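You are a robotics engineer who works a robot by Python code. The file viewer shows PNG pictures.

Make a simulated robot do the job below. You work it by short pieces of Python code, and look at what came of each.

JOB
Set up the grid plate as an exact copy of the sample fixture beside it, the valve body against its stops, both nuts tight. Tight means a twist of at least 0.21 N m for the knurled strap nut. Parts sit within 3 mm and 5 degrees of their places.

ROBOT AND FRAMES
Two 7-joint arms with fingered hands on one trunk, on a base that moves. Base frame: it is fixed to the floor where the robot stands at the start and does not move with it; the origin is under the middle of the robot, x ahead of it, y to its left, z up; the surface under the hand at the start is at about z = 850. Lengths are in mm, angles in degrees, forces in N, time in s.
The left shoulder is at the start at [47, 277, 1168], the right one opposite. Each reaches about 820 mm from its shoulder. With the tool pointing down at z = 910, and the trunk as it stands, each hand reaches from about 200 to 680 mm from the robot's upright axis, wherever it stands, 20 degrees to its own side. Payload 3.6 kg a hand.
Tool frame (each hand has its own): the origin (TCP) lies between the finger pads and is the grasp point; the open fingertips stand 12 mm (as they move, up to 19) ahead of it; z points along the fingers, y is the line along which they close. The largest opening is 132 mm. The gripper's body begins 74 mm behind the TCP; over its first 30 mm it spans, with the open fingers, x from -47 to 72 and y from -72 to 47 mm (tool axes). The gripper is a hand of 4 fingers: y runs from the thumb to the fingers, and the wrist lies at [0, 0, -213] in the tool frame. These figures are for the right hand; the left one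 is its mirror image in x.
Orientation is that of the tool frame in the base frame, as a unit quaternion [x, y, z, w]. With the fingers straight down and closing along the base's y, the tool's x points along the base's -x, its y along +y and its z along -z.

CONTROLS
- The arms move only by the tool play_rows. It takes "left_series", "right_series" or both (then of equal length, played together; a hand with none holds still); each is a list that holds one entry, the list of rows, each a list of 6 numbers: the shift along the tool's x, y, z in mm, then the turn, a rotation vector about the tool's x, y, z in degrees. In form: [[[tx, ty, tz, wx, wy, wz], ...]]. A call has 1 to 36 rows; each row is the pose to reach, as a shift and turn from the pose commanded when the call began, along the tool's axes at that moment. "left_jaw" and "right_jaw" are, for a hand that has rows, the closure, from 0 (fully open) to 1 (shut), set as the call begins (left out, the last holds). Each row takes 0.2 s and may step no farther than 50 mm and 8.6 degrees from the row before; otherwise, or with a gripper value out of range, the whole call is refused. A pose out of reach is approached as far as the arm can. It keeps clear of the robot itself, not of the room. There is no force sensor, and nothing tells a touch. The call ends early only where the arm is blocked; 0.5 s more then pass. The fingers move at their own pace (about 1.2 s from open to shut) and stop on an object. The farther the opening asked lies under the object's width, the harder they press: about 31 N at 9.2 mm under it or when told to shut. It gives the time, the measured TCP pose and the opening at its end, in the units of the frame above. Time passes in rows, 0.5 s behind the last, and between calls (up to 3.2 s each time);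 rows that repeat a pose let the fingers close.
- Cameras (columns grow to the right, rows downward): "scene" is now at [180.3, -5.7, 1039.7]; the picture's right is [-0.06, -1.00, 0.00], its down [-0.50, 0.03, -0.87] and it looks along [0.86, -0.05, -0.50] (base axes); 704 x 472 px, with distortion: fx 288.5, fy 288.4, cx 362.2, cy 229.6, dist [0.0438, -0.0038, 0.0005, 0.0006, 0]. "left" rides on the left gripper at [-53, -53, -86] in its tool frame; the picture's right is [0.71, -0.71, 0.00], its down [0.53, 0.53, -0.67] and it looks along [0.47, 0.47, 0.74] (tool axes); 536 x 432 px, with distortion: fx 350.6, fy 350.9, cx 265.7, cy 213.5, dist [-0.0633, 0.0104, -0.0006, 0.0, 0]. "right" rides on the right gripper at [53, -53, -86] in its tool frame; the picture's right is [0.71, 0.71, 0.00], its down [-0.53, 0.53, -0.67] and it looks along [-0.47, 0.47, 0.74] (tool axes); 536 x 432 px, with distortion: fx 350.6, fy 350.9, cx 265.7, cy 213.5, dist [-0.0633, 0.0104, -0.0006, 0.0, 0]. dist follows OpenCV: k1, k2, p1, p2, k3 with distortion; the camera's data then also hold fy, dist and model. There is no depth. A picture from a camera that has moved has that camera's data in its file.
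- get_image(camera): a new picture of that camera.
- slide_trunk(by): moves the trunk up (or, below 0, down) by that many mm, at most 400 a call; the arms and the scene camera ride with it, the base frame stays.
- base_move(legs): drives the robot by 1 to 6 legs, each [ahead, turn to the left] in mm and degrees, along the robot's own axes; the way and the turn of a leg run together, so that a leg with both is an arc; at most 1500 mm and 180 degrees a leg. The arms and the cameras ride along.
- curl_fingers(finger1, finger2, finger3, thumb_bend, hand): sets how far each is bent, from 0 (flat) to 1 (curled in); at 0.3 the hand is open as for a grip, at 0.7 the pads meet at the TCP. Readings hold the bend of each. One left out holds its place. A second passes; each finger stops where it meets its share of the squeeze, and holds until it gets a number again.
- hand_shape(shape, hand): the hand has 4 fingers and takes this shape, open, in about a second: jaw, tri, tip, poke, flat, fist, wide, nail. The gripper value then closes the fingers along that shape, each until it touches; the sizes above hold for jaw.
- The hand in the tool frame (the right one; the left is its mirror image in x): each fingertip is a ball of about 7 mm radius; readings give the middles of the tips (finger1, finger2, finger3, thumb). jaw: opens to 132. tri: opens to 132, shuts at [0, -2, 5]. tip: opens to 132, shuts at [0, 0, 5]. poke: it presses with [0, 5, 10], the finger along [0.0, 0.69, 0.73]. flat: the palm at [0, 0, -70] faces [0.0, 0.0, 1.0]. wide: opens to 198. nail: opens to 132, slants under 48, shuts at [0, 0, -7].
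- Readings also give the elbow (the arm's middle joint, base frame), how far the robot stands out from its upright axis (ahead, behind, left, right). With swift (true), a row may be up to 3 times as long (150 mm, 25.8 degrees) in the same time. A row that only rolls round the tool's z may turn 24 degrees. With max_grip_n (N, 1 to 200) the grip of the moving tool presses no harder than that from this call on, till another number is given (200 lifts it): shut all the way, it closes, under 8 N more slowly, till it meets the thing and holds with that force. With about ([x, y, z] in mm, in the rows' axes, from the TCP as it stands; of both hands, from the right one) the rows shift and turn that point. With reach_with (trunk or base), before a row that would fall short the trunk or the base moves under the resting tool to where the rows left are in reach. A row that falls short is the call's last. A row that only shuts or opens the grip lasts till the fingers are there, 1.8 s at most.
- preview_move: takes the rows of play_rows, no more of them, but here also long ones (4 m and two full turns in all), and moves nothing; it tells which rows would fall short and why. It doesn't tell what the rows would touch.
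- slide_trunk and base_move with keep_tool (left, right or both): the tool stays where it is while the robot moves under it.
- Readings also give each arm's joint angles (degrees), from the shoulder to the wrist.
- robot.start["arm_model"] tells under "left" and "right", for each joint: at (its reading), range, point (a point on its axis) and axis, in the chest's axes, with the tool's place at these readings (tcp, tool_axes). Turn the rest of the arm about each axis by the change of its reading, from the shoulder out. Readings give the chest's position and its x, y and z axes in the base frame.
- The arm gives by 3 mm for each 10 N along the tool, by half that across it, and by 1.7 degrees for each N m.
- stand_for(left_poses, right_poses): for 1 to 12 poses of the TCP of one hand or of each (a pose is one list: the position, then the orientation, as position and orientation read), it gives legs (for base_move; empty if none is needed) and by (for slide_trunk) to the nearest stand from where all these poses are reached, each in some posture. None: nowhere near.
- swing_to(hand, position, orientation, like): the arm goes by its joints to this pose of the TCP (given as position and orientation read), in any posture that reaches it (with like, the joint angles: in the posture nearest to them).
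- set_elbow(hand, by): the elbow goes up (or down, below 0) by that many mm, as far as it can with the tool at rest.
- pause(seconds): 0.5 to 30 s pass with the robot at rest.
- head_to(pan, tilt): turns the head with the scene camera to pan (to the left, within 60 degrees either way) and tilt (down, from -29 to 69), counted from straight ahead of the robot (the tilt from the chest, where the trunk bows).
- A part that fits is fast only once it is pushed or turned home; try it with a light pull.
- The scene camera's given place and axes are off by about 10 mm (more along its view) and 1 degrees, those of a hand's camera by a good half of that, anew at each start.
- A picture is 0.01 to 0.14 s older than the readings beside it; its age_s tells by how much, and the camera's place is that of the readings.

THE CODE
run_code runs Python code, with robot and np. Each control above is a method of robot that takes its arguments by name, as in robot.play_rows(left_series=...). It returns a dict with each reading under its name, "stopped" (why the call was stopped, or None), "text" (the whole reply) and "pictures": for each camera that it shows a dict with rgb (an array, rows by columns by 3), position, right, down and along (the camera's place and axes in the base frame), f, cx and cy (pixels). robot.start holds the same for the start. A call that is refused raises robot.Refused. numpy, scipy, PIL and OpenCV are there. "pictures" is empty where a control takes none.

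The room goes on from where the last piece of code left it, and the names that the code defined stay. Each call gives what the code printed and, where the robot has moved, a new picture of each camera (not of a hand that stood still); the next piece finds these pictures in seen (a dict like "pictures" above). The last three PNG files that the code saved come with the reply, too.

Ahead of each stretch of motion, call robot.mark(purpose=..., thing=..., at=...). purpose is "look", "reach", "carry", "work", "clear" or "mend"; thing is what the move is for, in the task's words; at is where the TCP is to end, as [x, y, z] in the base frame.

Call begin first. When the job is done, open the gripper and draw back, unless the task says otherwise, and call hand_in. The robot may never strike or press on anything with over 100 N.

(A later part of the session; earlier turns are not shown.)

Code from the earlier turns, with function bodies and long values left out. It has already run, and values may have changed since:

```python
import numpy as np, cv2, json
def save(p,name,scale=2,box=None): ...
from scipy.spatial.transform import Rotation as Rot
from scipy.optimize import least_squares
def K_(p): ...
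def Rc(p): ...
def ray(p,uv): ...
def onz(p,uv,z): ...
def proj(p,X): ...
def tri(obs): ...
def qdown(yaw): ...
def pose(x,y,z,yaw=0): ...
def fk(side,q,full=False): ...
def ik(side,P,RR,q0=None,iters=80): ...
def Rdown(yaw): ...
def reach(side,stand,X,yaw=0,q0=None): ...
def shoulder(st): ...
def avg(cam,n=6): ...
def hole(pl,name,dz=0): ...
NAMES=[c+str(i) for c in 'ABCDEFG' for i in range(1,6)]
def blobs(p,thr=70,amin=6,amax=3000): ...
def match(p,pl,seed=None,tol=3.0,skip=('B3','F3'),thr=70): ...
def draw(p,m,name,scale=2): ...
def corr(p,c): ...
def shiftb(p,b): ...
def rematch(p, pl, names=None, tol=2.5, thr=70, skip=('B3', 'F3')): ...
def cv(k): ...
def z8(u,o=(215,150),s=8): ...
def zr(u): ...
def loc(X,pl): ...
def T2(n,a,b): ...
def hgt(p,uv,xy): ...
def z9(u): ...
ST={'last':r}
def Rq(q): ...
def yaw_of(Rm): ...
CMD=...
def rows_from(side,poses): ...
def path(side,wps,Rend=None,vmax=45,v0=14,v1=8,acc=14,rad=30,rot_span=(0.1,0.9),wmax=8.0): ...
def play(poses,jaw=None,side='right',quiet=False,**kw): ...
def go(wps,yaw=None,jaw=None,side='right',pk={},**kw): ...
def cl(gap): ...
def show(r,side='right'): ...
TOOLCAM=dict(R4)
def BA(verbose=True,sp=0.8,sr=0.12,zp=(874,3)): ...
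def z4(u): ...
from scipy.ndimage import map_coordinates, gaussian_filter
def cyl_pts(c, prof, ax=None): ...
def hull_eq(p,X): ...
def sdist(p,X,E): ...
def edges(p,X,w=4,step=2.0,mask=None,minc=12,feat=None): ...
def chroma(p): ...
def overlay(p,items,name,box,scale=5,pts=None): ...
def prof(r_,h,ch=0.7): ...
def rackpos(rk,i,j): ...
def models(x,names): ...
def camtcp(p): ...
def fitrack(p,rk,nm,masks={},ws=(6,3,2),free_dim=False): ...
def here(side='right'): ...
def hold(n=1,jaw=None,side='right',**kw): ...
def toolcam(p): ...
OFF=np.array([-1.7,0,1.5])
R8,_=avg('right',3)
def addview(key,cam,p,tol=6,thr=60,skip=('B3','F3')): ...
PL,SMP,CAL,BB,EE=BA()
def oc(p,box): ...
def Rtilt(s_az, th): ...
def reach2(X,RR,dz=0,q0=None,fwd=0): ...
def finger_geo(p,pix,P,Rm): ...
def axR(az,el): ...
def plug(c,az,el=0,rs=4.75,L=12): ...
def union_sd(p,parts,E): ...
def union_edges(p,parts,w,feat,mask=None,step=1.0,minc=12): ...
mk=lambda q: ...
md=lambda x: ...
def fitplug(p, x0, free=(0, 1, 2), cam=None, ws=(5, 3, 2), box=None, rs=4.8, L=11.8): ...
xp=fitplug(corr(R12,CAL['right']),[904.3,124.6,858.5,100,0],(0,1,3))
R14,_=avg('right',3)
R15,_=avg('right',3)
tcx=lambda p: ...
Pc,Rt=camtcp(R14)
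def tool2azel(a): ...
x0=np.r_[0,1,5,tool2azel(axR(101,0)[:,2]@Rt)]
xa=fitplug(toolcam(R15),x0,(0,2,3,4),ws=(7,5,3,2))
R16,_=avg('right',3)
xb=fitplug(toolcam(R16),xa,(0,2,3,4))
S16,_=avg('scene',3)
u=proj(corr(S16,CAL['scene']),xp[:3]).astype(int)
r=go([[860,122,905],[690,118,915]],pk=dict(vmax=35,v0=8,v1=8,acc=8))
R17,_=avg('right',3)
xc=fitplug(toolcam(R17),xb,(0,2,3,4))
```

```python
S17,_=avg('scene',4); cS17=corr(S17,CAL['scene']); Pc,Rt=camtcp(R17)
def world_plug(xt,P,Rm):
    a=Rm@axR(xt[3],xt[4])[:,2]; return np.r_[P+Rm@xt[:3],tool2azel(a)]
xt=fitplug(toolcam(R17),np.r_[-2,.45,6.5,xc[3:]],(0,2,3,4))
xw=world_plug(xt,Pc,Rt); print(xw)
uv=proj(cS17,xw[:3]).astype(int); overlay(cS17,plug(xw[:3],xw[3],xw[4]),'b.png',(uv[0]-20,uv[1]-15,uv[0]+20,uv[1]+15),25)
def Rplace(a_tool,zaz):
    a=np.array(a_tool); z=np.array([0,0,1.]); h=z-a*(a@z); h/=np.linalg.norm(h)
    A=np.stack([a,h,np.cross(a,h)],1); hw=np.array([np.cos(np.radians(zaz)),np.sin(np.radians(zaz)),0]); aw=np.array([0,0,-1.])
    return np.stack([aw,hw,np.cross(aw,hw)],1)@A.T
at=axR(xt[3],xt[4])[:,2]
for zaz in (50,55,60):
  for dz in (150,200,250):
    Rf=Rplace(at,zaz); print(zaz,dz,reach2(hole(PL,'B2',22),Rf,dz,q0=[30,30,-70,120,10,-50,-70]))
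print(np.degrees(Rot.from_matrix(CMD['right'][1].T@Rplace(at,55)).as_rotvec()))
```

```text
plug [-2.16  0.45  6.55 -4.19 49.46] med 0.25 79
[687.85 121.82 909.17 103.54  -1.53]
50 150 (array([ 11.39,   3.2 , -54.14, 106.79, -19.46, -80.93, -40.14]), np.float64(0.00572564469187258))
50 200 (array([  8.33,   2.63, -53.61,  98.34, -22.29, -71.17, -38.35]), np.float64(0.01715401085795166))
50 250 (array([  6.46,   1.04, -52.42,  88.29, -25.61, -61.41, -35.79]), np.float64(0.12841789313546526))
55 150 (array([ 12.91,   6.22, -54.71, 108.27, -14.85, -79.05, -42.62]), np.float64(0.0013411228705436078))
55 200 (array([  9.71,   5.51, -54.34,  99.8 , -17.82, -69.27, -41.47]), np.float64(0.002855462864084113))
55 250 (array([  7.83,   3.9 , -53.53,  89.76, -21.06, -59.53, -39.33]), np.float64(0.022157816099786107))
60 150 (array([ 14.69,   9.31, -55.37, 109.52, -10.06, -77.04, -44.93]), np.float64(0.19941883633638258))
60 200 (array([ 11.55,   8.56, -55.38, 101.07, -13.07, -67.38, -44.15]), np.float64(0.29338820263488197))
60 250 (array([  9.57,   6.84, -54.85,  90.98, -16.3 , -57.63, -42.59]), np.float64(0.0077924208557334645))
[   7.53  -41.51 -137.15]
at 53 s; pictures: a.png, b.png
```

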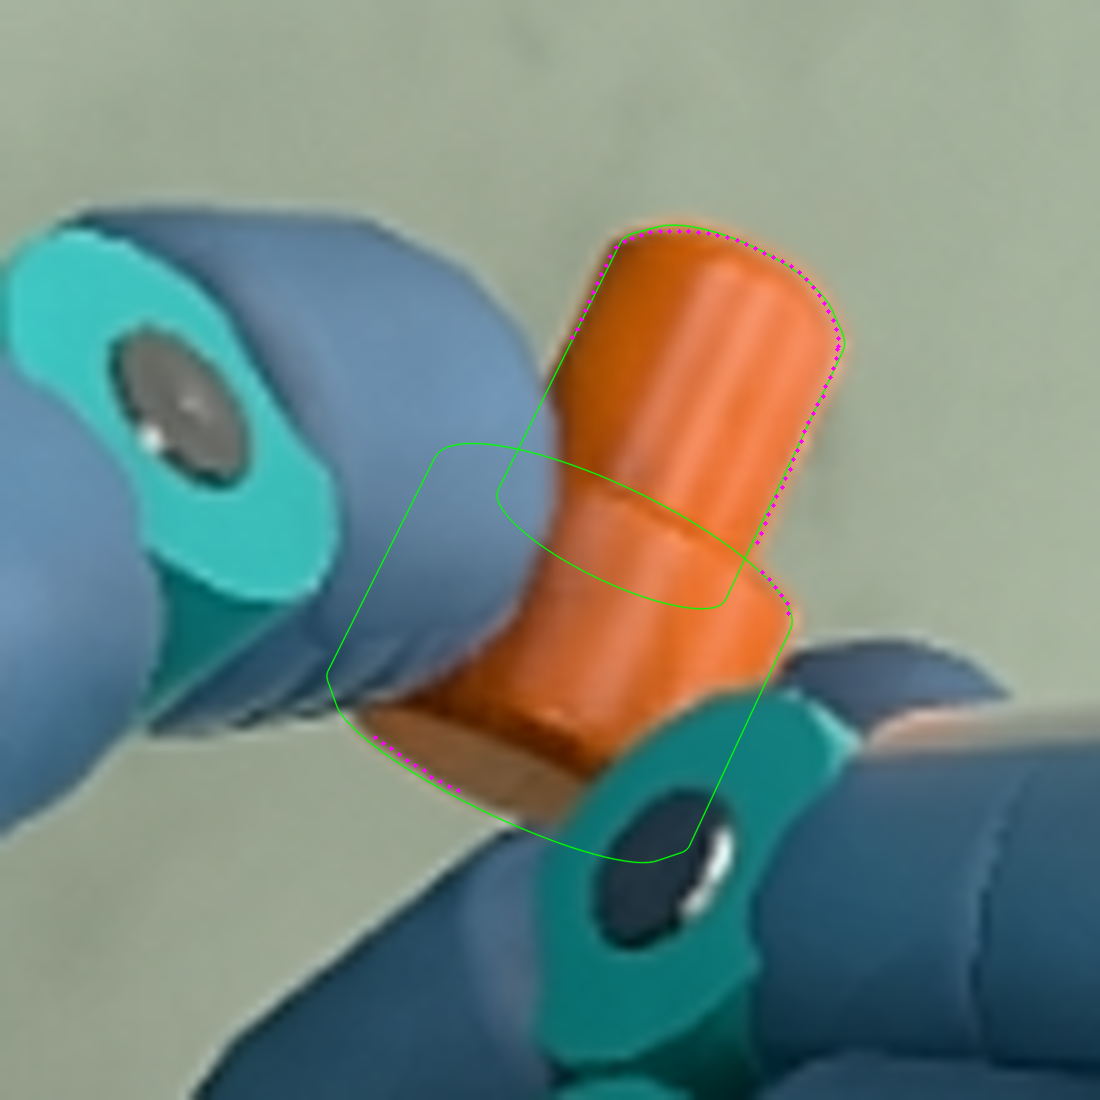

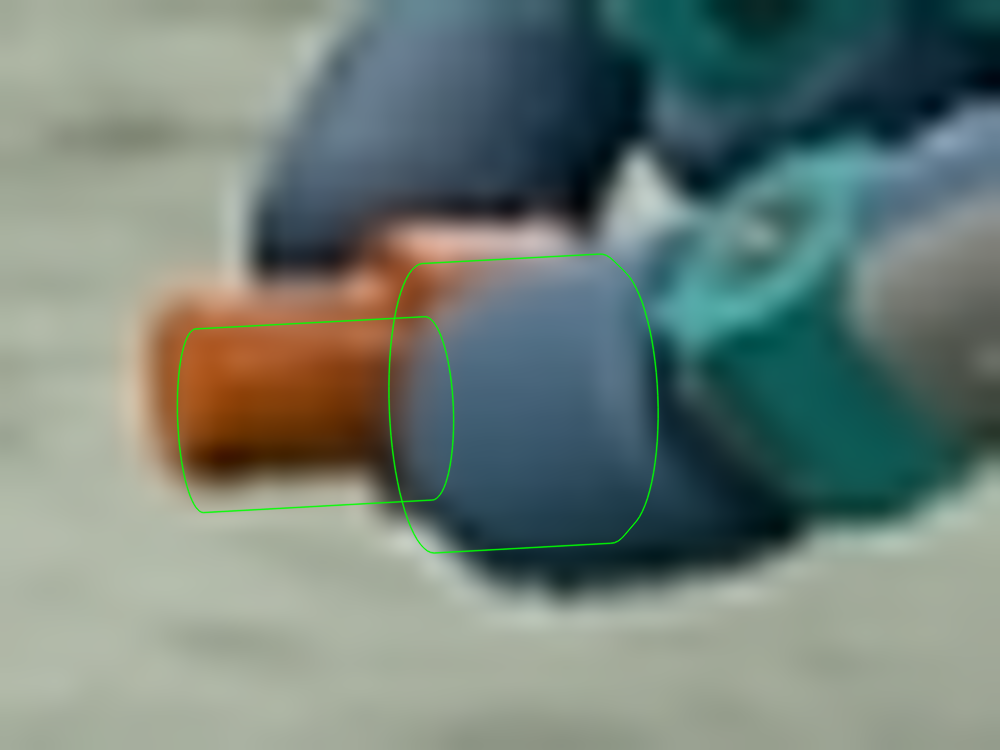

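```python
r=robot.slide_trunk(by=150,keep_tool='right'); ST['last']=r; print(r['stopped'],r['right_position'],here(),r['chest position'])
r=robot.head_to(pan=-30,tilt=50); ST['last']=r
tip_t=xt[:3]+at*16.8
Rf=Rplace(at,55); tgt=hole(PL,'B2',12)-Rf@tip_t-OFF
ps=path('right',[[650,130,1005],[tgt[0]-8,tgt[1]-8,1010],tgt],Rf,rad=50,rot_span=(.12,.72),v1=5,acc=8,vmax=35)
pv=robot.preview_move(right_series=[rows_from('right',ps)]); print(len(ps),pv['text'])
print([round(float(np.degrees(np.arccos(-p[1][2,2]))),0) for p in ps])
robot.mark(purpose="mend", thing="orange plug to B2", at=tgt.tolist())
if 'every row' in pv['text']:
    r=play(ps); show(r)
    R18,_=avg('right',3); S18,_=avg('scene',3); xd=fitplug(toolcam(R18),xt,(0,2,3,4))
```

```text
None [687.8, 118.4, 915.0] [690. 118. 915.] [162.4, 92.3, 1296.3]
26 every row is in reach
right fingertips at the last pose, as now bent (base frame): [[454.0, 312.0, 927.0], [447.0, 326.0, 904.0], [432.0, 284.0, 926.0], [466.0, 310.0, 903.0]]
[48.0, 48.0, 46.0, 44.0, 42.0, 40.0, 37.0, 36.0, 34.0, 32.0, 31.0, 30.0, 30.0, 30.0, 31.0, 32.0, 33.0, 35.0, 37.0, 39.0, 41.0, 41.0, 41.0, 41.0, 41.0, 41.0]
t62.2 n26 stop=None pos[455.7 315.9 907.2] err[-1.35  0.78  1.19] rot[0.16 0.09 0.14] gap11.5
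[[-9.9, -0.5, -17.8], [0.2, 12.8, 4.9], [18.3, 0.2, -40.1], [-0.1, -11.9, 3.6]] [0.86, 0.67, 1.0, 0.66] [50.8, 20.4, -88.8, 111.1, 7.6, -83.9, 4.3]
plug [-2.45  0.45  7.16 -2.95 49.29] med 0.14 84
at 62 s; pictures: scene, right, left, a.png
```

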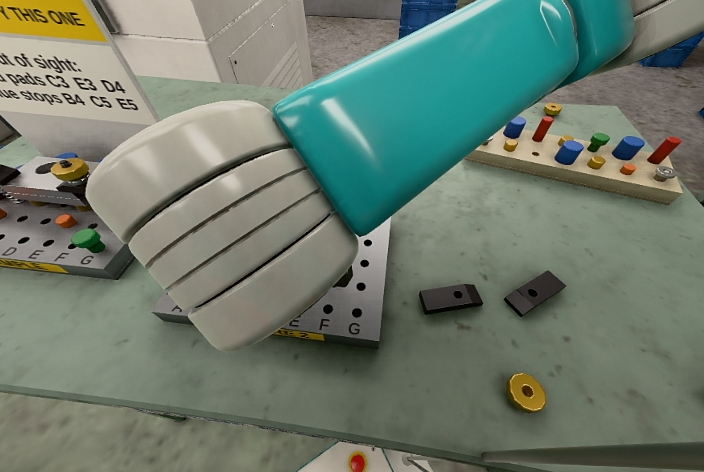

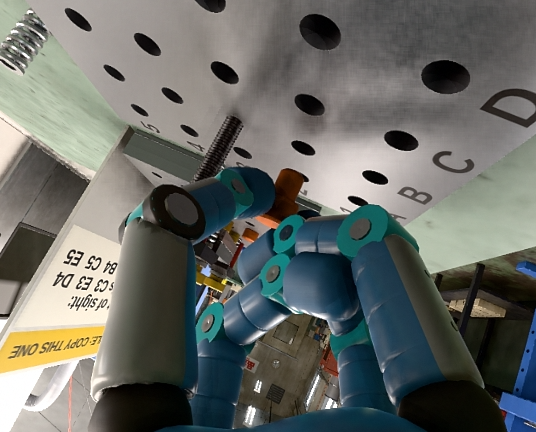

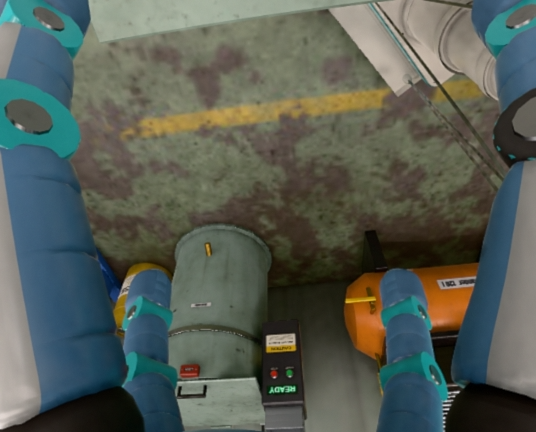

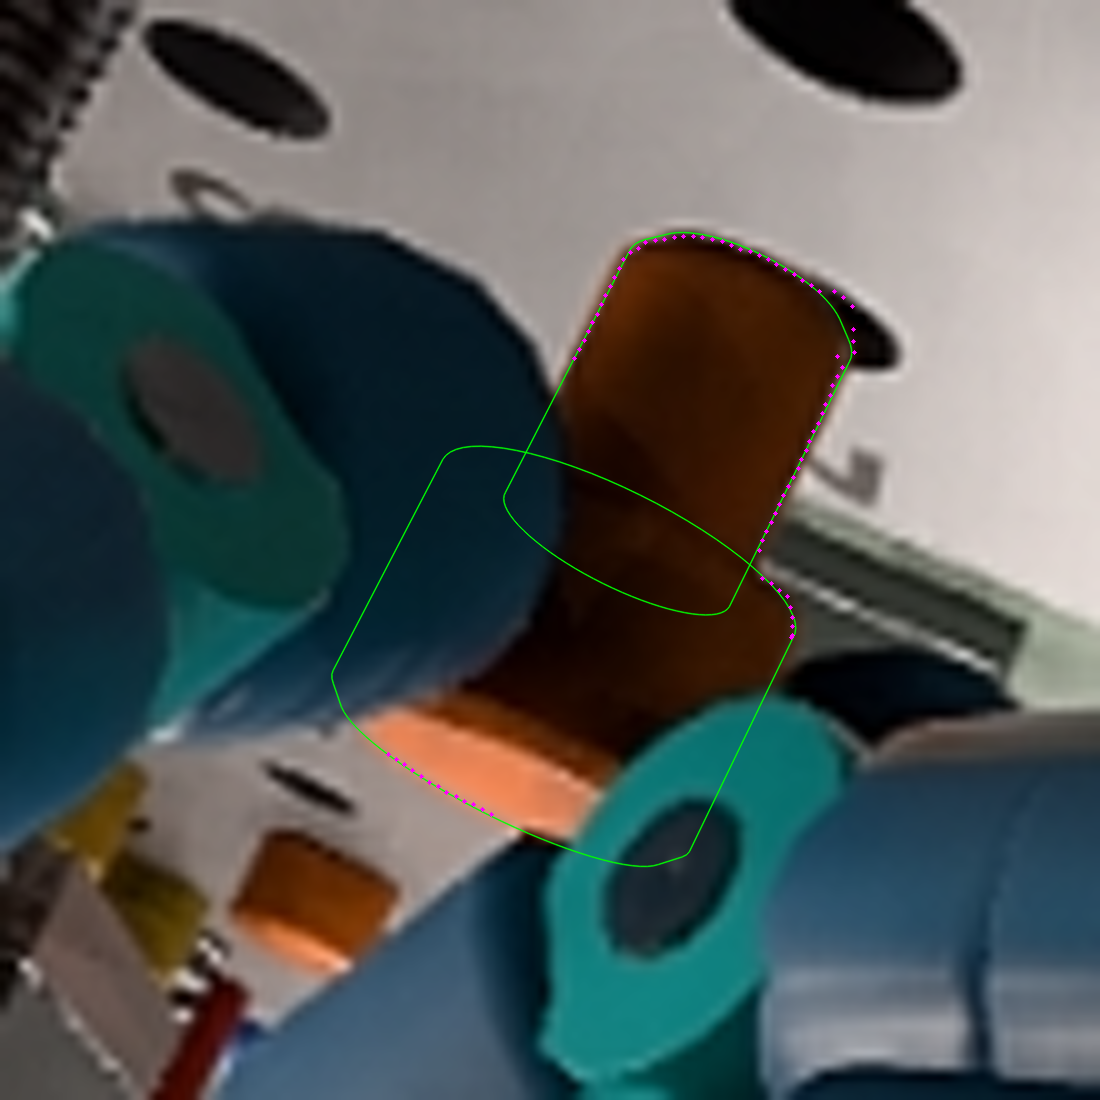

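```python
def hole_centroid(p,X):
    uv=proj(p,cyl_pts(X,[(5,0)])[::3]); x,y=uv[:,0],uv[:,1]; x2,y2=np.roll(x,-1),np.roll(y,-1); c=x*y2-x2*y; A=c.sum()/2
    return np.array([((x+x2)*c).sum()/(6*A),((y+y2)*c).sum()/(6*A),abs(A)*1.0115])
SKIP=['B3','F3']
def plate_cam(p,cam='right',thr=60,tol=9,verbose=True,q0=None):
    """camera pose (in the plate model's frame) from the holes"""
    q=corr(p,CAL[cam]) if q0 is None else q0; B=blobs(p,thr,amax=4000); c=np.zeros(6)
    names=[n for n in NAMES if n not in SKIP]
    for t in (tol,3,1.0):
        qq=corr(q,c); m={}
        for n in names:
            X=hole(PL,n)
            if (X-qq['position'])@qq['along']<30: continue
            if np.abs(((X-qq['position'])@Rc(qq))[:2]).max()/((X-qq['position'])@qq['along'])>1.3: continue
            u=hole_centroid(qq,X); d=np.linalg.norm(B[:,:2]-u[:2],axis=1); j=d.argmin()
            if d[j]<t and 0.85<B[j,2]/u[2]<1.15: m[n]=B[j]
        f=lambda c:np.r_[np.concatenate([hole_centroid(corr(q,c),hole(PL,n))[:2]-m[n][:2] for n in m])/0.1,c[:3]/2,c[3:]/0.25]
        s=least_squares(f,c,loss='soft_l1'); c=s.x
    if verbose: print(len(m),'holes rms',(s.fun[:-6].std()*.1).round(2),'cam corr',c)
    return corr(q,c),m
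def tool_from_cam(q):
    tc=corr(TOOLCAM,CAL['right']); Rt=Rc(q)@Rc(tc).T; return q['position']-Rt@tc['position'],Rt
q18,m=plate_cam(R18); print(list(m))
Pt,Rt=tool_from_cam(q18); print('tool-cmd',Pt-here(),np.degrees(Rot.from_matrix(Rt@CMD['right'][1].T).as_rotvec()))
for x_ in (xt,xd,fitplug(toolcam(R18),xd,(0,1,2,3,4))):
    a_=axR(x_[3],x_[4])[:,2]; print('tip-hole',Pt+Rt@(x_[:3]+a_*16.8)-hole(PL,'B2'),'axis',Rt@a_)
print(fitplug(toolcam(R14),np.r_[0,0,4.6,0,48],(0,1,2,3,4)), fitplug(toolcam(R17),xt,(0,1,2,3,4)))
```

```text
7 holes rms 0.13 cam corr [-0.16 -0.39 -0.38  0.17  0.15  0.16]
['B1', 'B2', 'C1', 'C2', 'C3', 'D1', 'D2']
tool-cmd [-2.6   0.98  0.71] [0.1  0.24 0.08]
plug [-2.7   0.86  7.66 -3.51 49.53] med 0.09 85
tip-hole [-1.    1.02 11.21] axis [-0.  0. -1.]
tip-hole [-0.85  1.61 10.94] axis [-0.02  0.01 -1.  ]
tip-hole [-0.74  2.27 10.74] axis [-0.01  0.01 -1.  ]
plug [-0.91  1.16  6.58  0.7  48.62] med 0.23 129
plug [-2.7   1.55  7.59 -8.2  47.98] med 0.19 81
[-0.91  1.16  6.58  0.7  48.62] [-2.7   1.55  7.59 -8.2  47.98]
at 62 s; pictures: a.png
```

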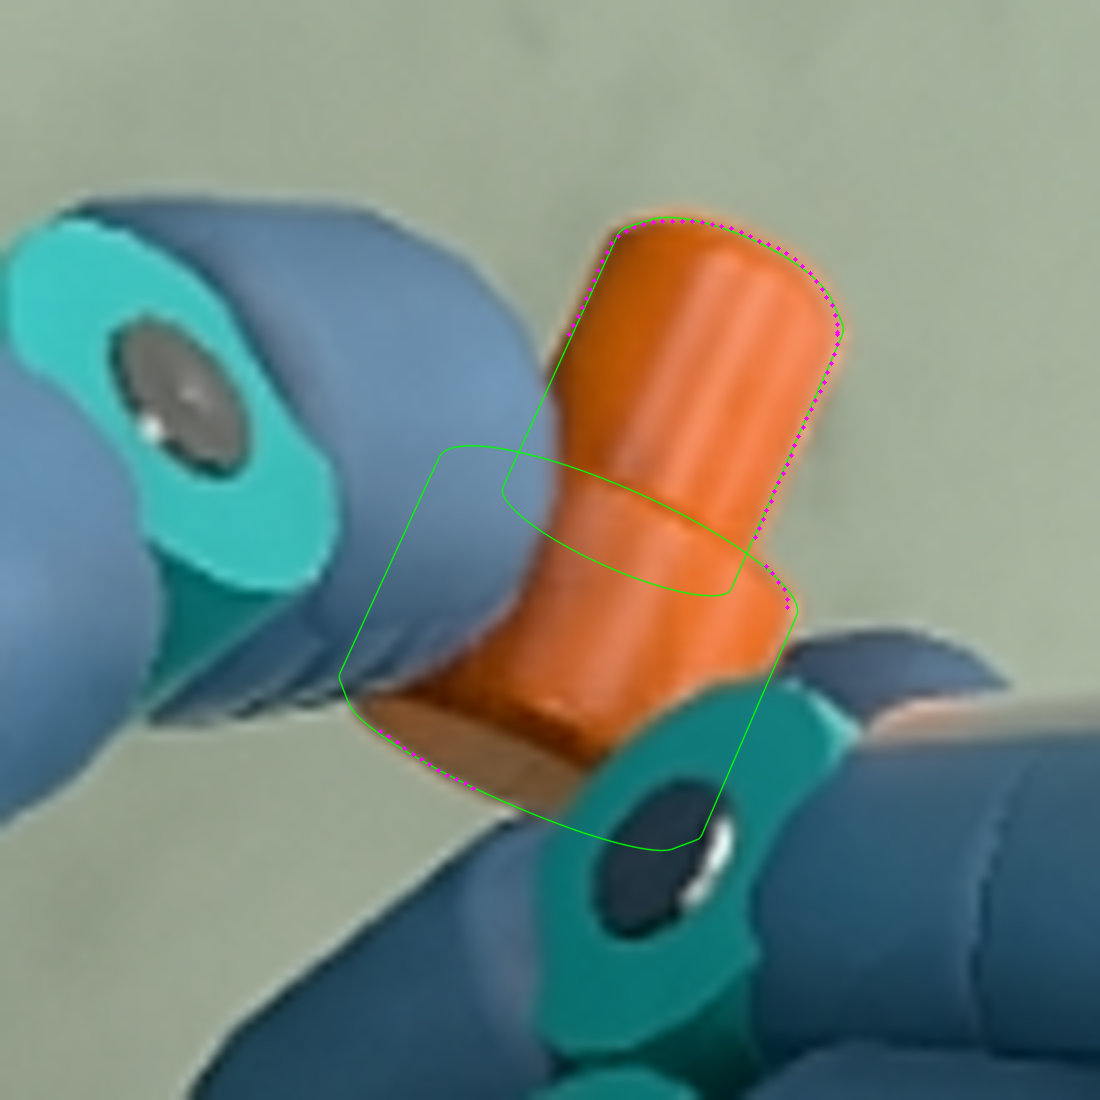

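```python
r=go([here()+[0.9,-0.9,-10.3]],pk=dict(vmax=6,v0=5,v1=2,acc=1.5)); 
R19,_=avg('right',3); q19,m=plate_cam(R19,thr=70); Pt,Rt=tool_from_cam(q19); print('tool-cmd',Pt-here())
xe=fitplug(toolcam(R19),xd,(0,2,3,4),ws=(2,1.5)); a_=axR(xe[3],xe[4])[:,2]; print('tip-hole',Pt+Rt@(xe[:3]+a_*16.8)-hole(PL,'B2'),'axis',Rt@a_)
g=np.clip(255*(R19['rgb']/255.)**0.55,0,255).astype(np.uint8); q=dict(q19); q['rgb']=g
overlay(q,[cyl_pts(hole(PL,'B2'),[(5,0)])],'b.png',(255,145,325,215),14)
```

```text
t63.1 n3 stop=None pos[456.4 314.6 896.1] err[-1.55  0.38  0.39] rot[0.16 0.09 0.14] gap11.5
3 holes rms 0.03 cam corr [-0.95 -1.11  0.03 -0.1   0.23  0.22]
tool-cmd [-1.65  0.69  0.43]
plug [-2.15  0.45  6.46 -5.73 49.29] med 0.29 75
tip-hole [ 0.97 -0.43  0.68] axis [ 0.01 -0.01 -1.  ]
at 63 s; pictures: scene, right, a.png, b.png
```

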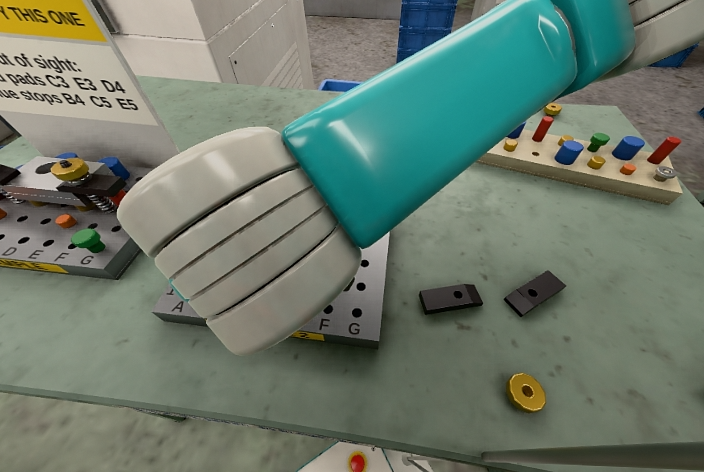

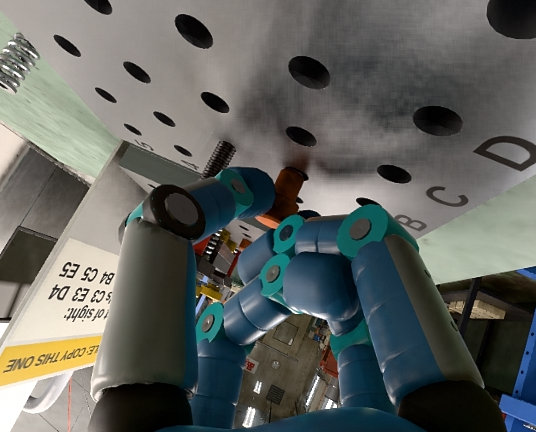

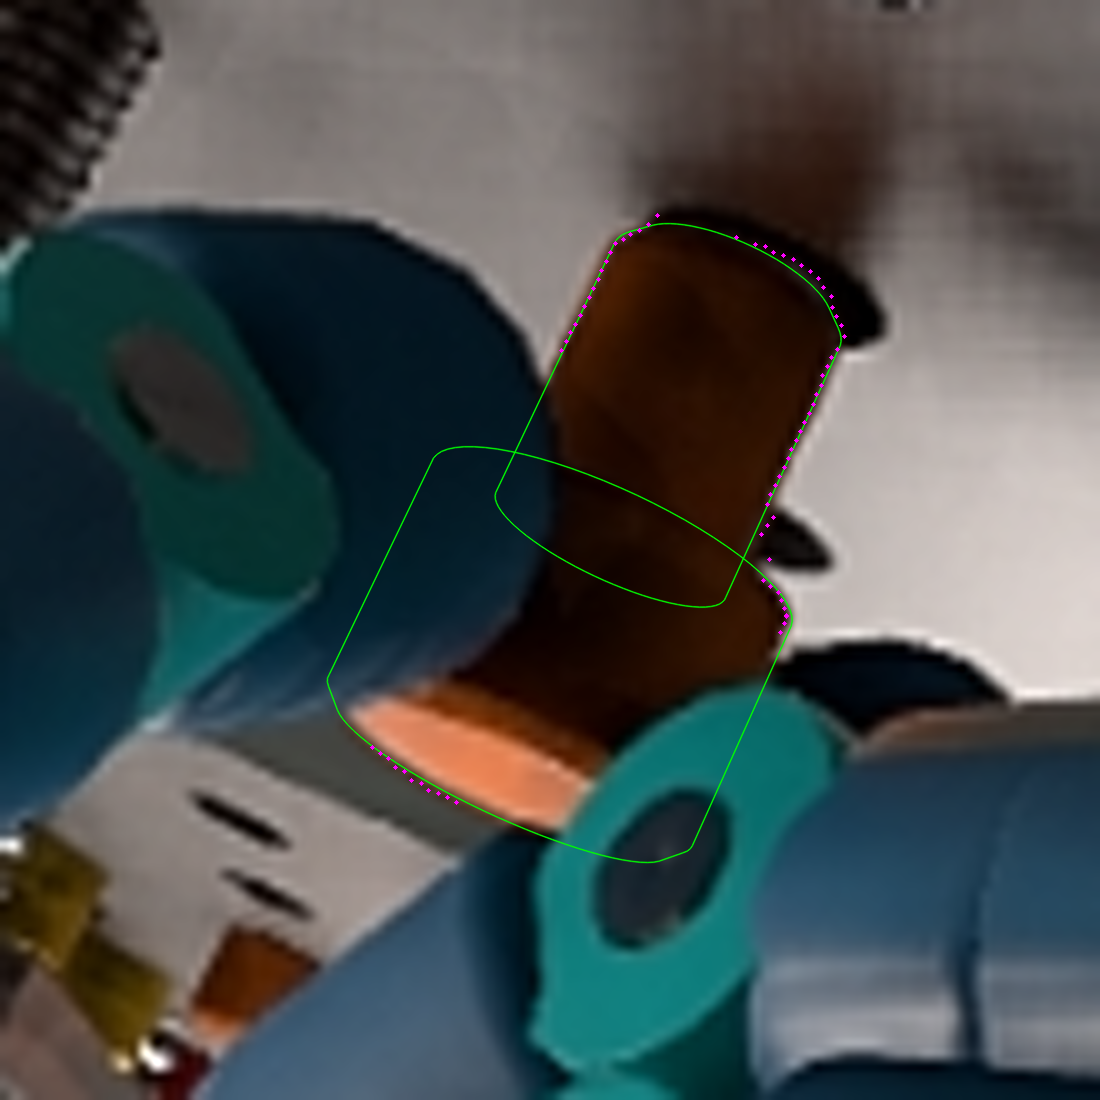

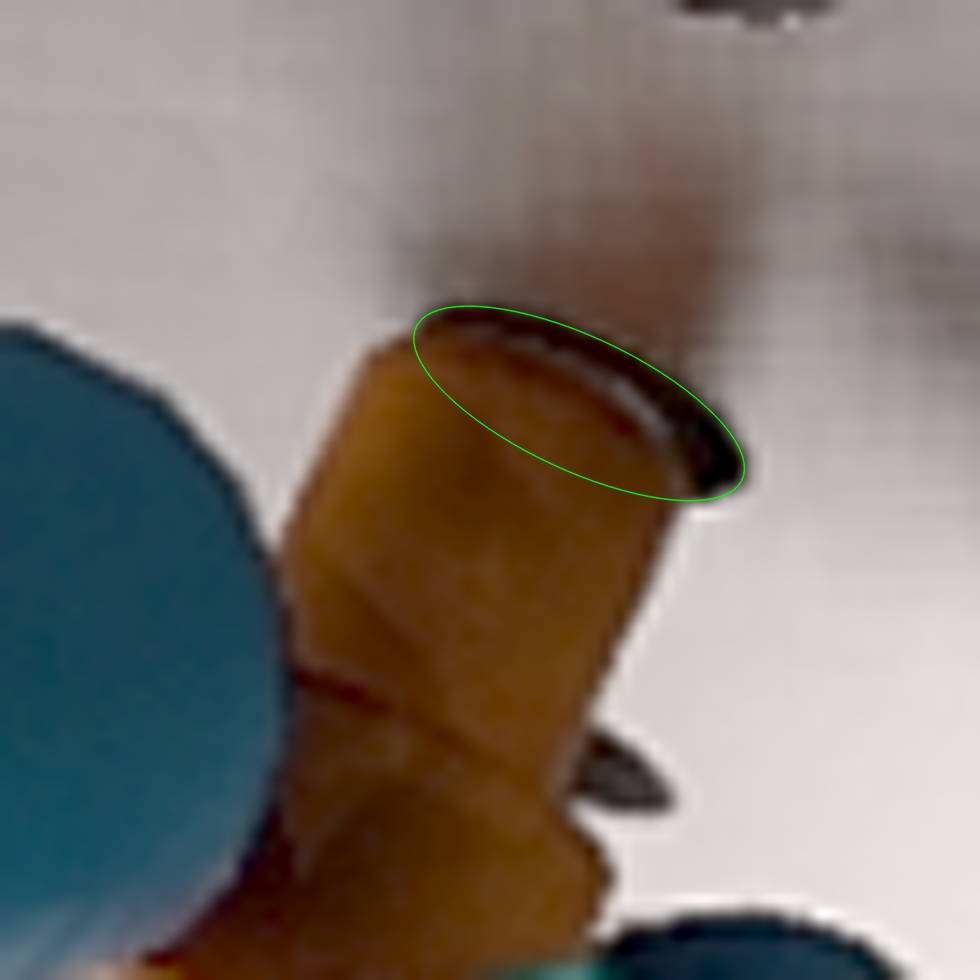

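```python
def plate_cam(p,cam='right',verbose=True,q0=None,ws=(8,3,1.5)):
    q=corr(p,CAL[cam]) if q0 is None else q0; c=np.zeros(6)
    g=p['rgb'].astype(float).mean(2); sat=p['rgb'].max(2).astype(float)-p['rgb'].min(2)
    A=np.linspace(0,2*np.pi,24,endpoint=False); C=np.c_[np.cos(A),np.sin(A),0*A]
    names=[n for n in NAMES if n not in SKIP]; X0=np.array([hole(PL,n) for n in names])
    Xc=(X0-q['position'])@Rc(q); ok=(Xc[:,2]>30)&(np.abs(Xc[:,:2]).max(1)<1.3*Xc[:,2]); X0=X0[ok]; names=[n for n,o in zip(names,ok) if o]
    def pr(qq,r_,idx=None):
        X=(X0[:,None]+r_*C[None]).reshape(-1,3); return proj(qq,X if idx is None else X[idx])
    samp=lambda im,L:map_coordinates(im,[L[...,1],L[...,0]],order=1,mode='constant',cval=np.nan)
    # coarse shift
    qq=corr(q,c); Ui,Uo=pr(qq,3.8),pr(qq,6.3); best=(-1e9,0,0)
    for dx in range(-ws[0],ws[0]+1):
        for dy in range(-ws[0],ws[0]+1):
            d=np.array([dx,dy]); a,b=samp(g,Uo+d),samp(g,Ui+d); sc=np.nansum(np.clip((a-b)/(a+b+20),-.2,1))
            if sc>best[0]: best=(sc,dx,dy)
    sh=np.array(best[1:],float)
    for it,w in enumerate((3.5,2,1.5)):
        qq=corr(q,c); U=pr(qq,5.0); Tn=np.roll(U.reshape(-1,24,2),-1,1)-np.roll(U.reshape(-1,24,2),1,1); N=np.stack([Tn[...,1],-Tn[...,0]],-1).reshape(-1,2)
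        N/=np.linalg.norm(N,axis=1,keepdims=True); N*=np.sign((N*(pr(qq,5.5)-U)).sum(1))[:,None]
        o=np.arange(-w-1,w+1.01,.25); L=(U+(sh if it==0 else 0))[:,None]+o[None,:,None]*N[:,None]
        v=samp(g,L); sv=samp(sat,L); gr=v[:,8:]-v[:,:-8]; oo=o[4:-4]; gr=np.nan_to_num(gr,nan=-1e3); j=gr.argmax(1); I=np.arange(len(j))
        good=(gr[I,j]>20)&(j>0)&(j<len(oo)-1)&(v[I,j]<0.55*v[I,j+8])&(sv[I,j+8]<0.22*v[I,j+8]+6)&~np.isnan(v).any(1)
        cnt=good.reshape(-1,24).sum(1); good&=np.repeat(cnt>=12,24)
        ww=np.clip(gr-0.6*gr[I,j][:,None],0,None)*(np.abs(np.arange(len(oo))[None]-j[:,None])<=4); off=(ww*oo).sum(1)/np.maximum(ww.sum(1),1e-9)
        idx=np.where(good)[0]; E=(U+(sh if it==0 else 0)+off[:,None]*N)[idx]; Nn=N[idx]
        f=lambda x:np.r_[(((pr(corr(q,x[:6]),5.0,idx)-E)*Nn).sum(1)+x[6])/0.25,x[:3]/2,x[3:6]/0.2,x[6]/.3]
        s=least_squares(f,np.r_[c,0],loss='soft_l1'); c=s.x[:6]
    used=[n for n,k in zip(names,cnt) if k>=12]
    if verbose: print(len(used),'holes med',(np.median(np.abs(s.fun[:-7]))*.25).round(2),'cam corr',c,'bias',s.x[6].round(2))
    return corr(q,c),used
def gam(p,g=0.55): q=dict(p); q['rgb']=np.clip(255*(p['rgb']/255.)**g,0,255).astype(np.uint8); return q
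for R_ in (R8,R18,R19):
    q,m=plate_cam(R_); print(m,tool_from_cam(q)[0])
Pt,Rt=tool_from_cam(q); d=Pt+Rt@(xe[:3]+a_*16.8)-hole(PL,'B2'); print(d)
p=here()+[-0.95,0,0]
r=play([(p,CMD['right'][1]),(p+[0,0,-1],CMD['right'][1]),(p+[0,0,-2.5],CMD['right'][1]),(p+[0,0,-4],CMD['right'][1])]); show(r)
R20,_=avg('right',3); q20,m=plate_cam(R20); Pt,Rt=tool_from_cam(q20); print('tool-cmd',Pt-here(),Pt+Rt@(xe[:3]+a_*16.8)-hole(PL,'B2'))
overlay(gam(q20),[cyl_pts(hole(PL,'B2'),[(5,0)])],'b.png',(250,145,330,235),12)
```

```text
18 holes med 0.09 cam corr [ 0.24 -0.27  0.23  0.04  0.01  0.04] bias 0.12
['A1', 'A5', 'B1', 'B4', 'B5', 'C1', 'C4', 'D1', 'E1', 'E2', 'F1', 'F2', 'F4', 'F5', 'G2', 'G3', 'G4', 'G5'] [460.65 229.91 912.89]
16 holes med 0.12 cam corr [-0.14 -0.87 -0.48 -0.04  0.12  0.17] bias 0.12
['A1', 'A2', 'A3', 'A4', 'A5', 'B1', 'B2', 'B4', 'B5', 'C1', 'C2', 'C3', 'C4', 'C5', 'D1', 'D2'] [454.49 315.98 906.75]
13 holes med 0.13 cam corr [-0.61 -1.27 -0.02 -0.17  0.06  0.16] bias 0.13
['A4', 'A5', 'B1', 'B4', 'B5', 'C1', 'C2', 'C3', 'C4', 'C5', 'D1', 'D2', 'D3'] [456.34 314.87 896.16]
[ 1.05 -0.43  0.71]
t64.4 n4 stop=None pos[455.8 314.4 893.2] err[-1.2   0.18  1.49] rot[0.16 0.09 0.14] gap11.4
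[[-9.9, -0.5, -17.8], [0.2, 12.8, 4.9], [18.3, 0.2, -40.1], [-0.1, -11.9, 3.6]] [0.86, 0.67, 1.0, 0.66] [49.7, 20.3, -89.6, 108.9, 6.3, -81.9, 4.6]
13 holes med 0.14 cam corr [-1.   -0.83  0.17 -0.08  0.1   0.19] bias 0.14
tool-cmd [-0.5   1.24  0.56] [ 1.23  0.16 -3.17]
at 64 s; pictures: scene, right, b.png
```

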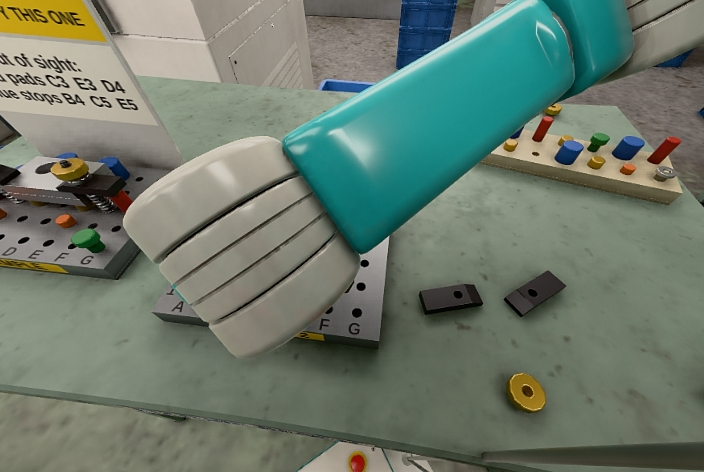

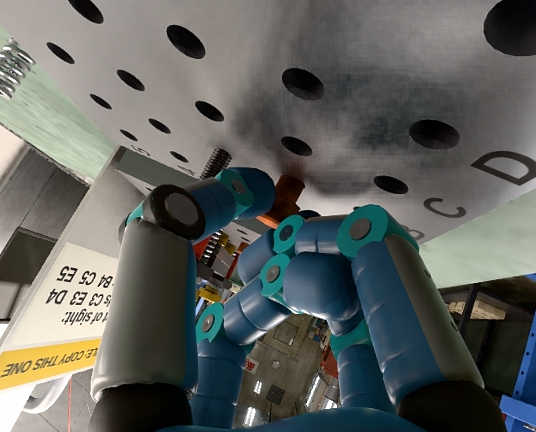

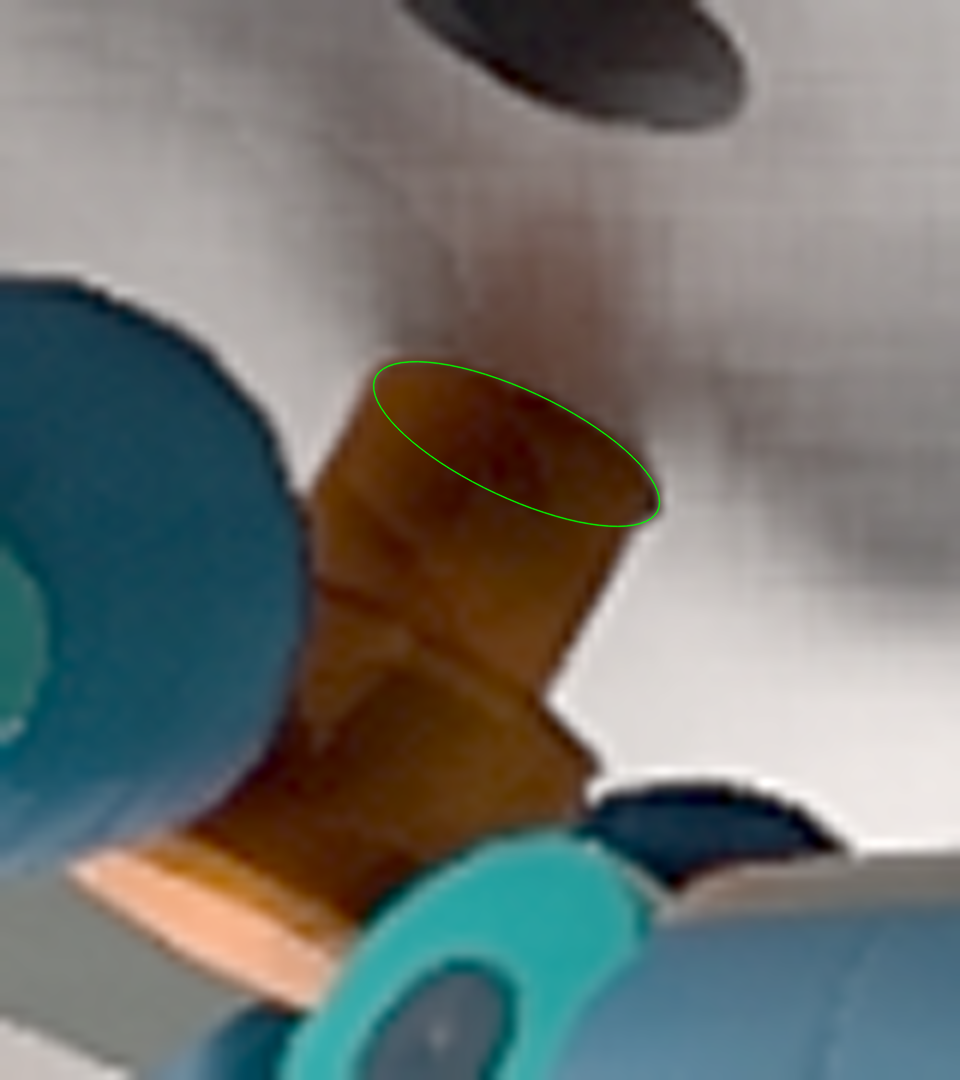

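```python
p=here()+[-0.9,0,0]
r=play([(p+[0,0,-z],CMD['right'][1]) for z in (1.5,3.5,5.5,7.2)]); show(r)
R21,_=avg('right',3); q21,m=plate_cam(R21); Pt,Rt=tool_from_cam(q21); print('tool-cmd',Pt-here(),Pt+Rt@(xe[:3]+a_*16.8)-hole(PL,'B2'))
overlay(gam(q21),[cyl_pts(hole(PL,'B2'),[(6.8,9.5),(7.4,9),(7.4,0)])],'b.png',(240,145,330,245),11)
```

```text
t65.7 n4 stop=None pos[453.7 313.9 886.4] err[-2.4  -0.32  1.89] rot[0.1  0.06 0.01] gap11.0
[[-9.9, -0.5, -17.8], [0.2, 12.8, 4.9], [18.3, 0.2, -40.1], [-0.1, -11.1, 3.5]] [0.86, 0.66, 1.0, 0.7] [49.1, 19.8, -90.1, 108.0, 5.5, -81.4, 4.8]
14 holes med 0.14 cam corr [-0.09 -0.76  0.61 -0.02 -0.05  0.2 ] bias 0.13
tool-cmd [-0.81  0.73  1.66] [ 0.05 -0.33 -9.27]
at 66 s; pictures: scene, right, b.png
```

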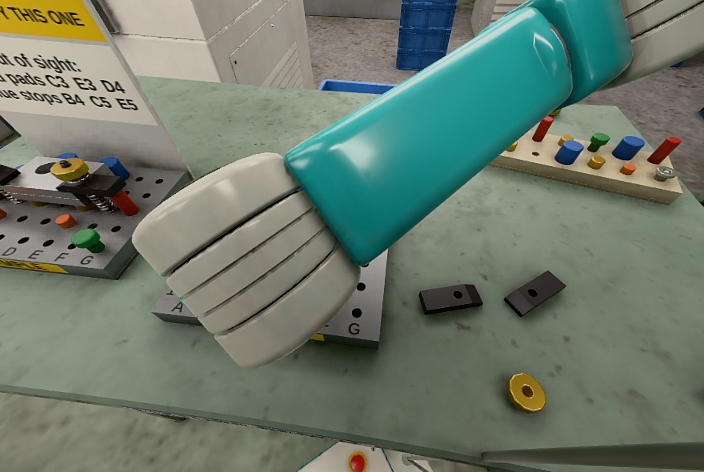

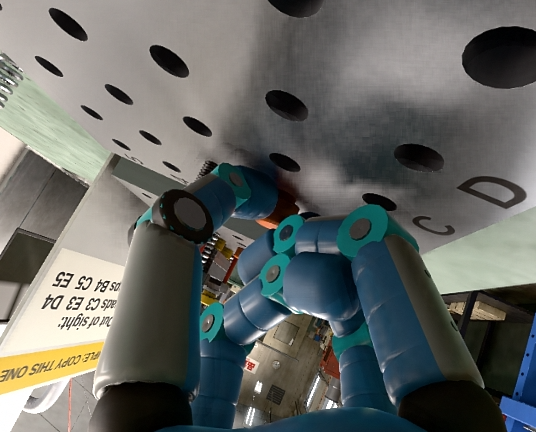

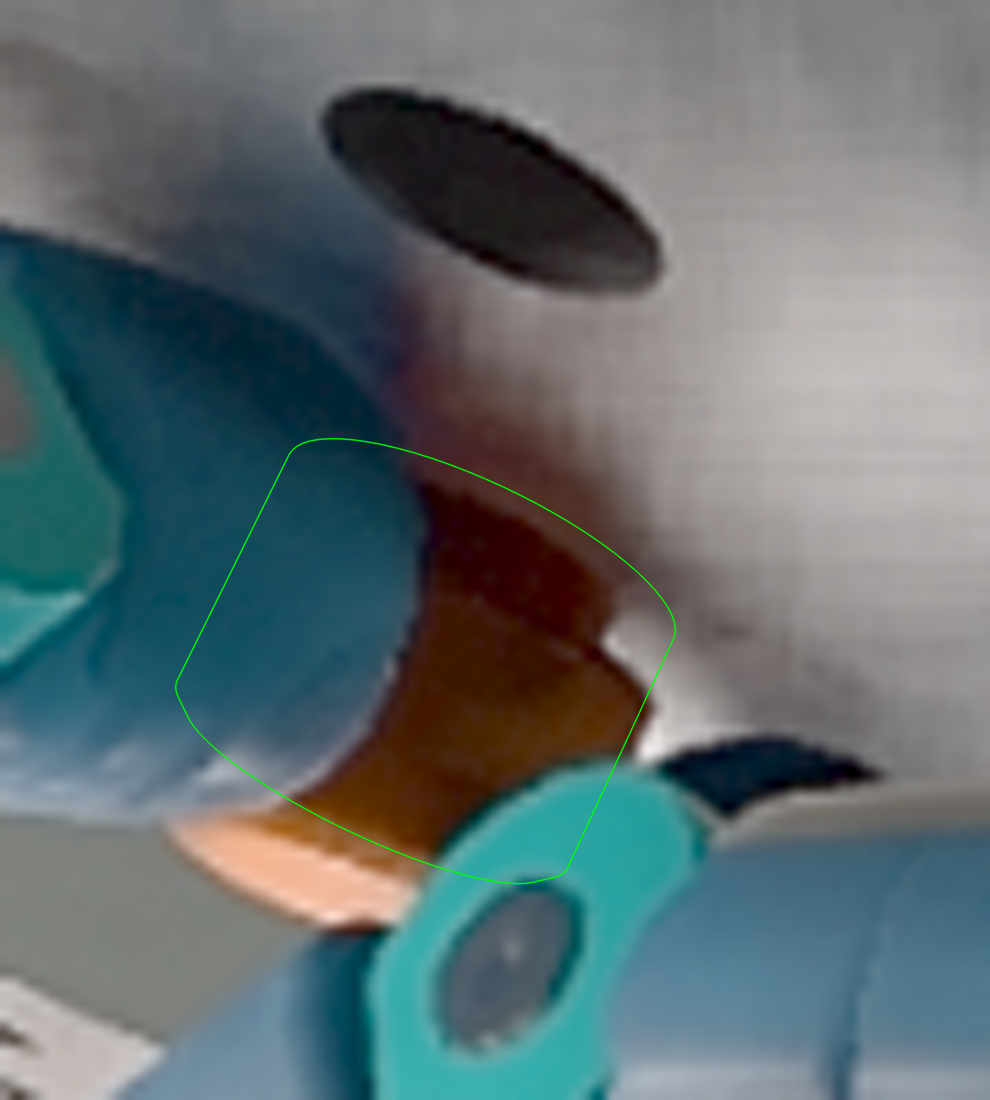

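```python
robot.mark(purpose="clear", thing="orange plug at B2", at=(here()+[0,0,3]).tolist())
r=robot.curl_fingers(finger2=0.62,thumb_bend=0.62,hand='right'); show(r)
R22,_=avg('right',3); q22,m=plate_cam(R22)
overlay(gam(q22),[cyl_pts(hole(PL,'B2'),[(6.8,9.5),(7.4,9),(7.4,0)])],'b.png',(240,145,330,245),11)
```

```text
[[-9.9, -0.5, -17.8], [-0.1, 18.4, 4.1], [18.3, 0.2, -40.1], [0.0, -14.4, 3.3]] [0.86, 0.63, 1.0, 0.35] [49.1, 19.8, -90.1, 108.0, 5.5, -81.4, 4.8]
14 holes med 0.14 cam corr [-0.47 -1.2   0.49 -0.15  0.1   0.21] bias 0.12
at 67 s; pictures: scene, b.png
```

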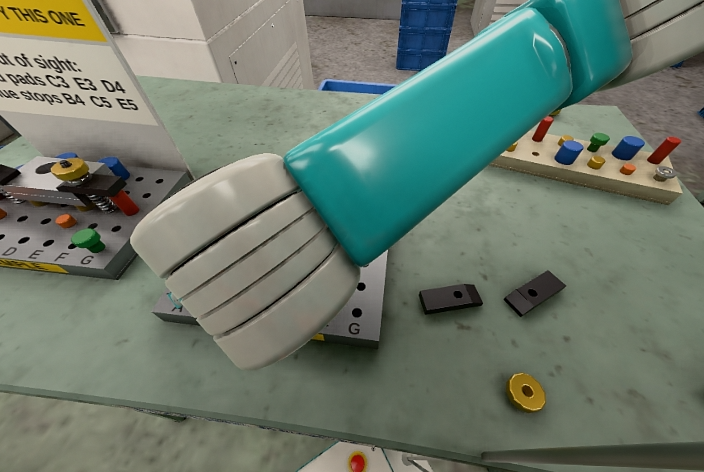

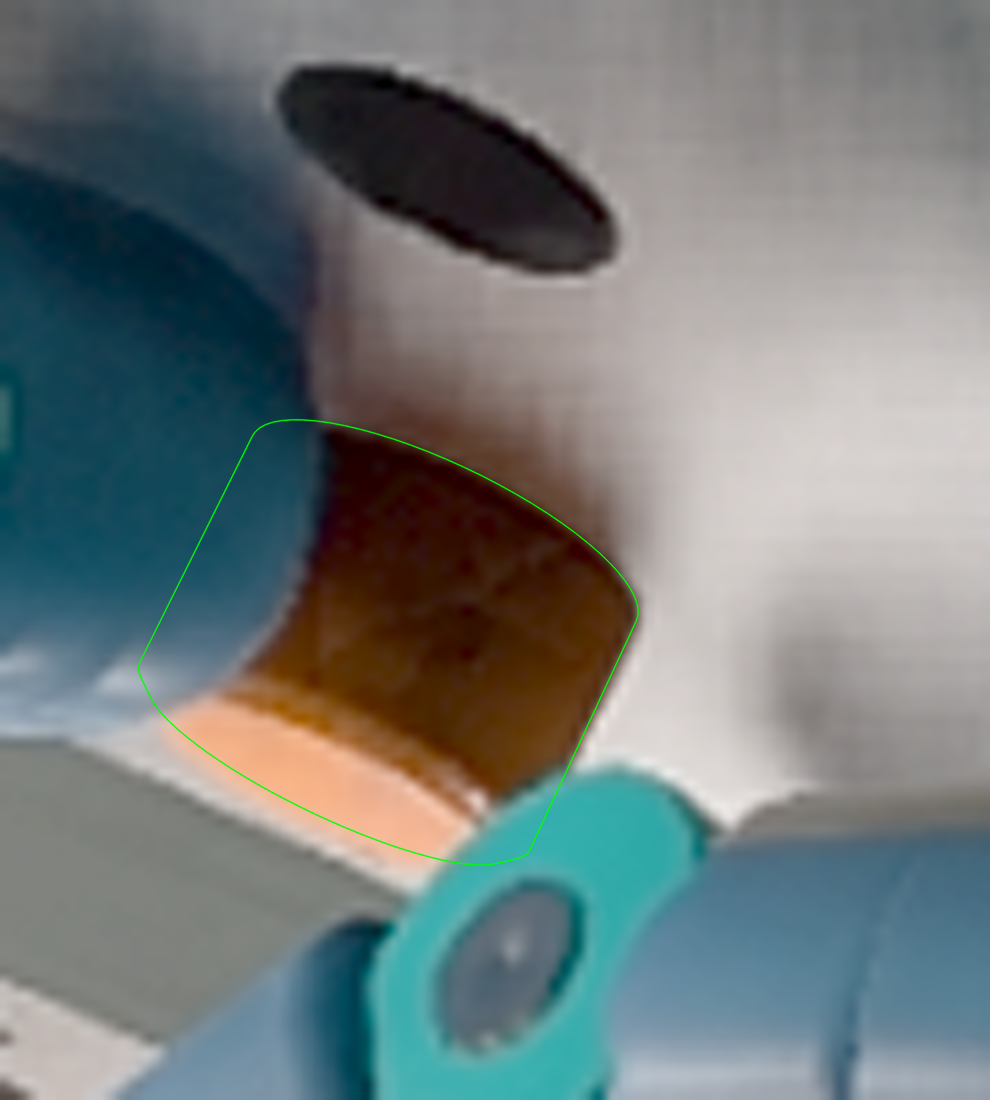

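```python
SKIP+=['B2']
RK=np.array([737.4,-70.5,874.2,-14.4,44.])
p=here()
robot.mark(purpose="clear", thing="orange plug at B2", at=(p+[-8,-8,110]).tolist())
r=go([p+[-1,-1,25],p+[-8,-8,110]],pk=dict(vmax=35,v0=5,v1=25,acc=6)); show(r)
tgt=rackpos(RK,5,0)+[0,0,52]-OFF
ps=path('right',[[tgt[0]-20,tgt[1]+30,1010],tgt],Rdown(30.6),rad=60,rot_span=(0,.7),v0=25,v1=6,acc=10)
pv=robot.preview_move(right_series=[rows_from('right',ps)]); print(len(ps),pv['text'])
robot.mark(purpose="reach", thing="second orange plug", at=tgt.tolist())
if 'every row' in pv['text']:
    r=play(ps,cl(28),max_grip_n=10); show(r); print(r['right_shape'])
```

```text
t68.4 n6 stop=None pos[446.  305.2 995.6] err[-2.1  -1.02  1.09] rot[-0.02  0.05 -0.07] gap15.2
[[-9.9, -0.5, -17.8], [0.7, 20.7, 4.7], [18.3, 0.2, -40.1], [-0.1, -17.7, 4.2]] [0.86, 0.62, 1.0, 0.34] [56.4, 21.6, -81.2, 124.2, 16.5, -96.9, 2.6]
16 every row is in reach
right fingertips at the last pose, as now bent (base frame): [[716.0, -181.0, 943.0], [697.0, -169.0, 920.0], [692.0, -196.0, 965.0], [716.0, -202.0, 921.0]]
t72.3 n16 stop=None pos[ 707.4 -187.2  925. ] err[-1.86 -0.47  0.3 ] rot[-0.11 -0.03 -0.22] gap28.8
[[19.6, 0.0, 4.3], [-0.3, 20.8, 4.7], [-19.8, -0.4, 5.2], [-0.3, -21.5, 5.5]] [0.62, 0.62, 0.62, 0.61] [-21.2, 78.1, -1.1, 108.4, 72.9, -73.2, -69.8]
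jaw
at 72 s; pictures: scene, right
```

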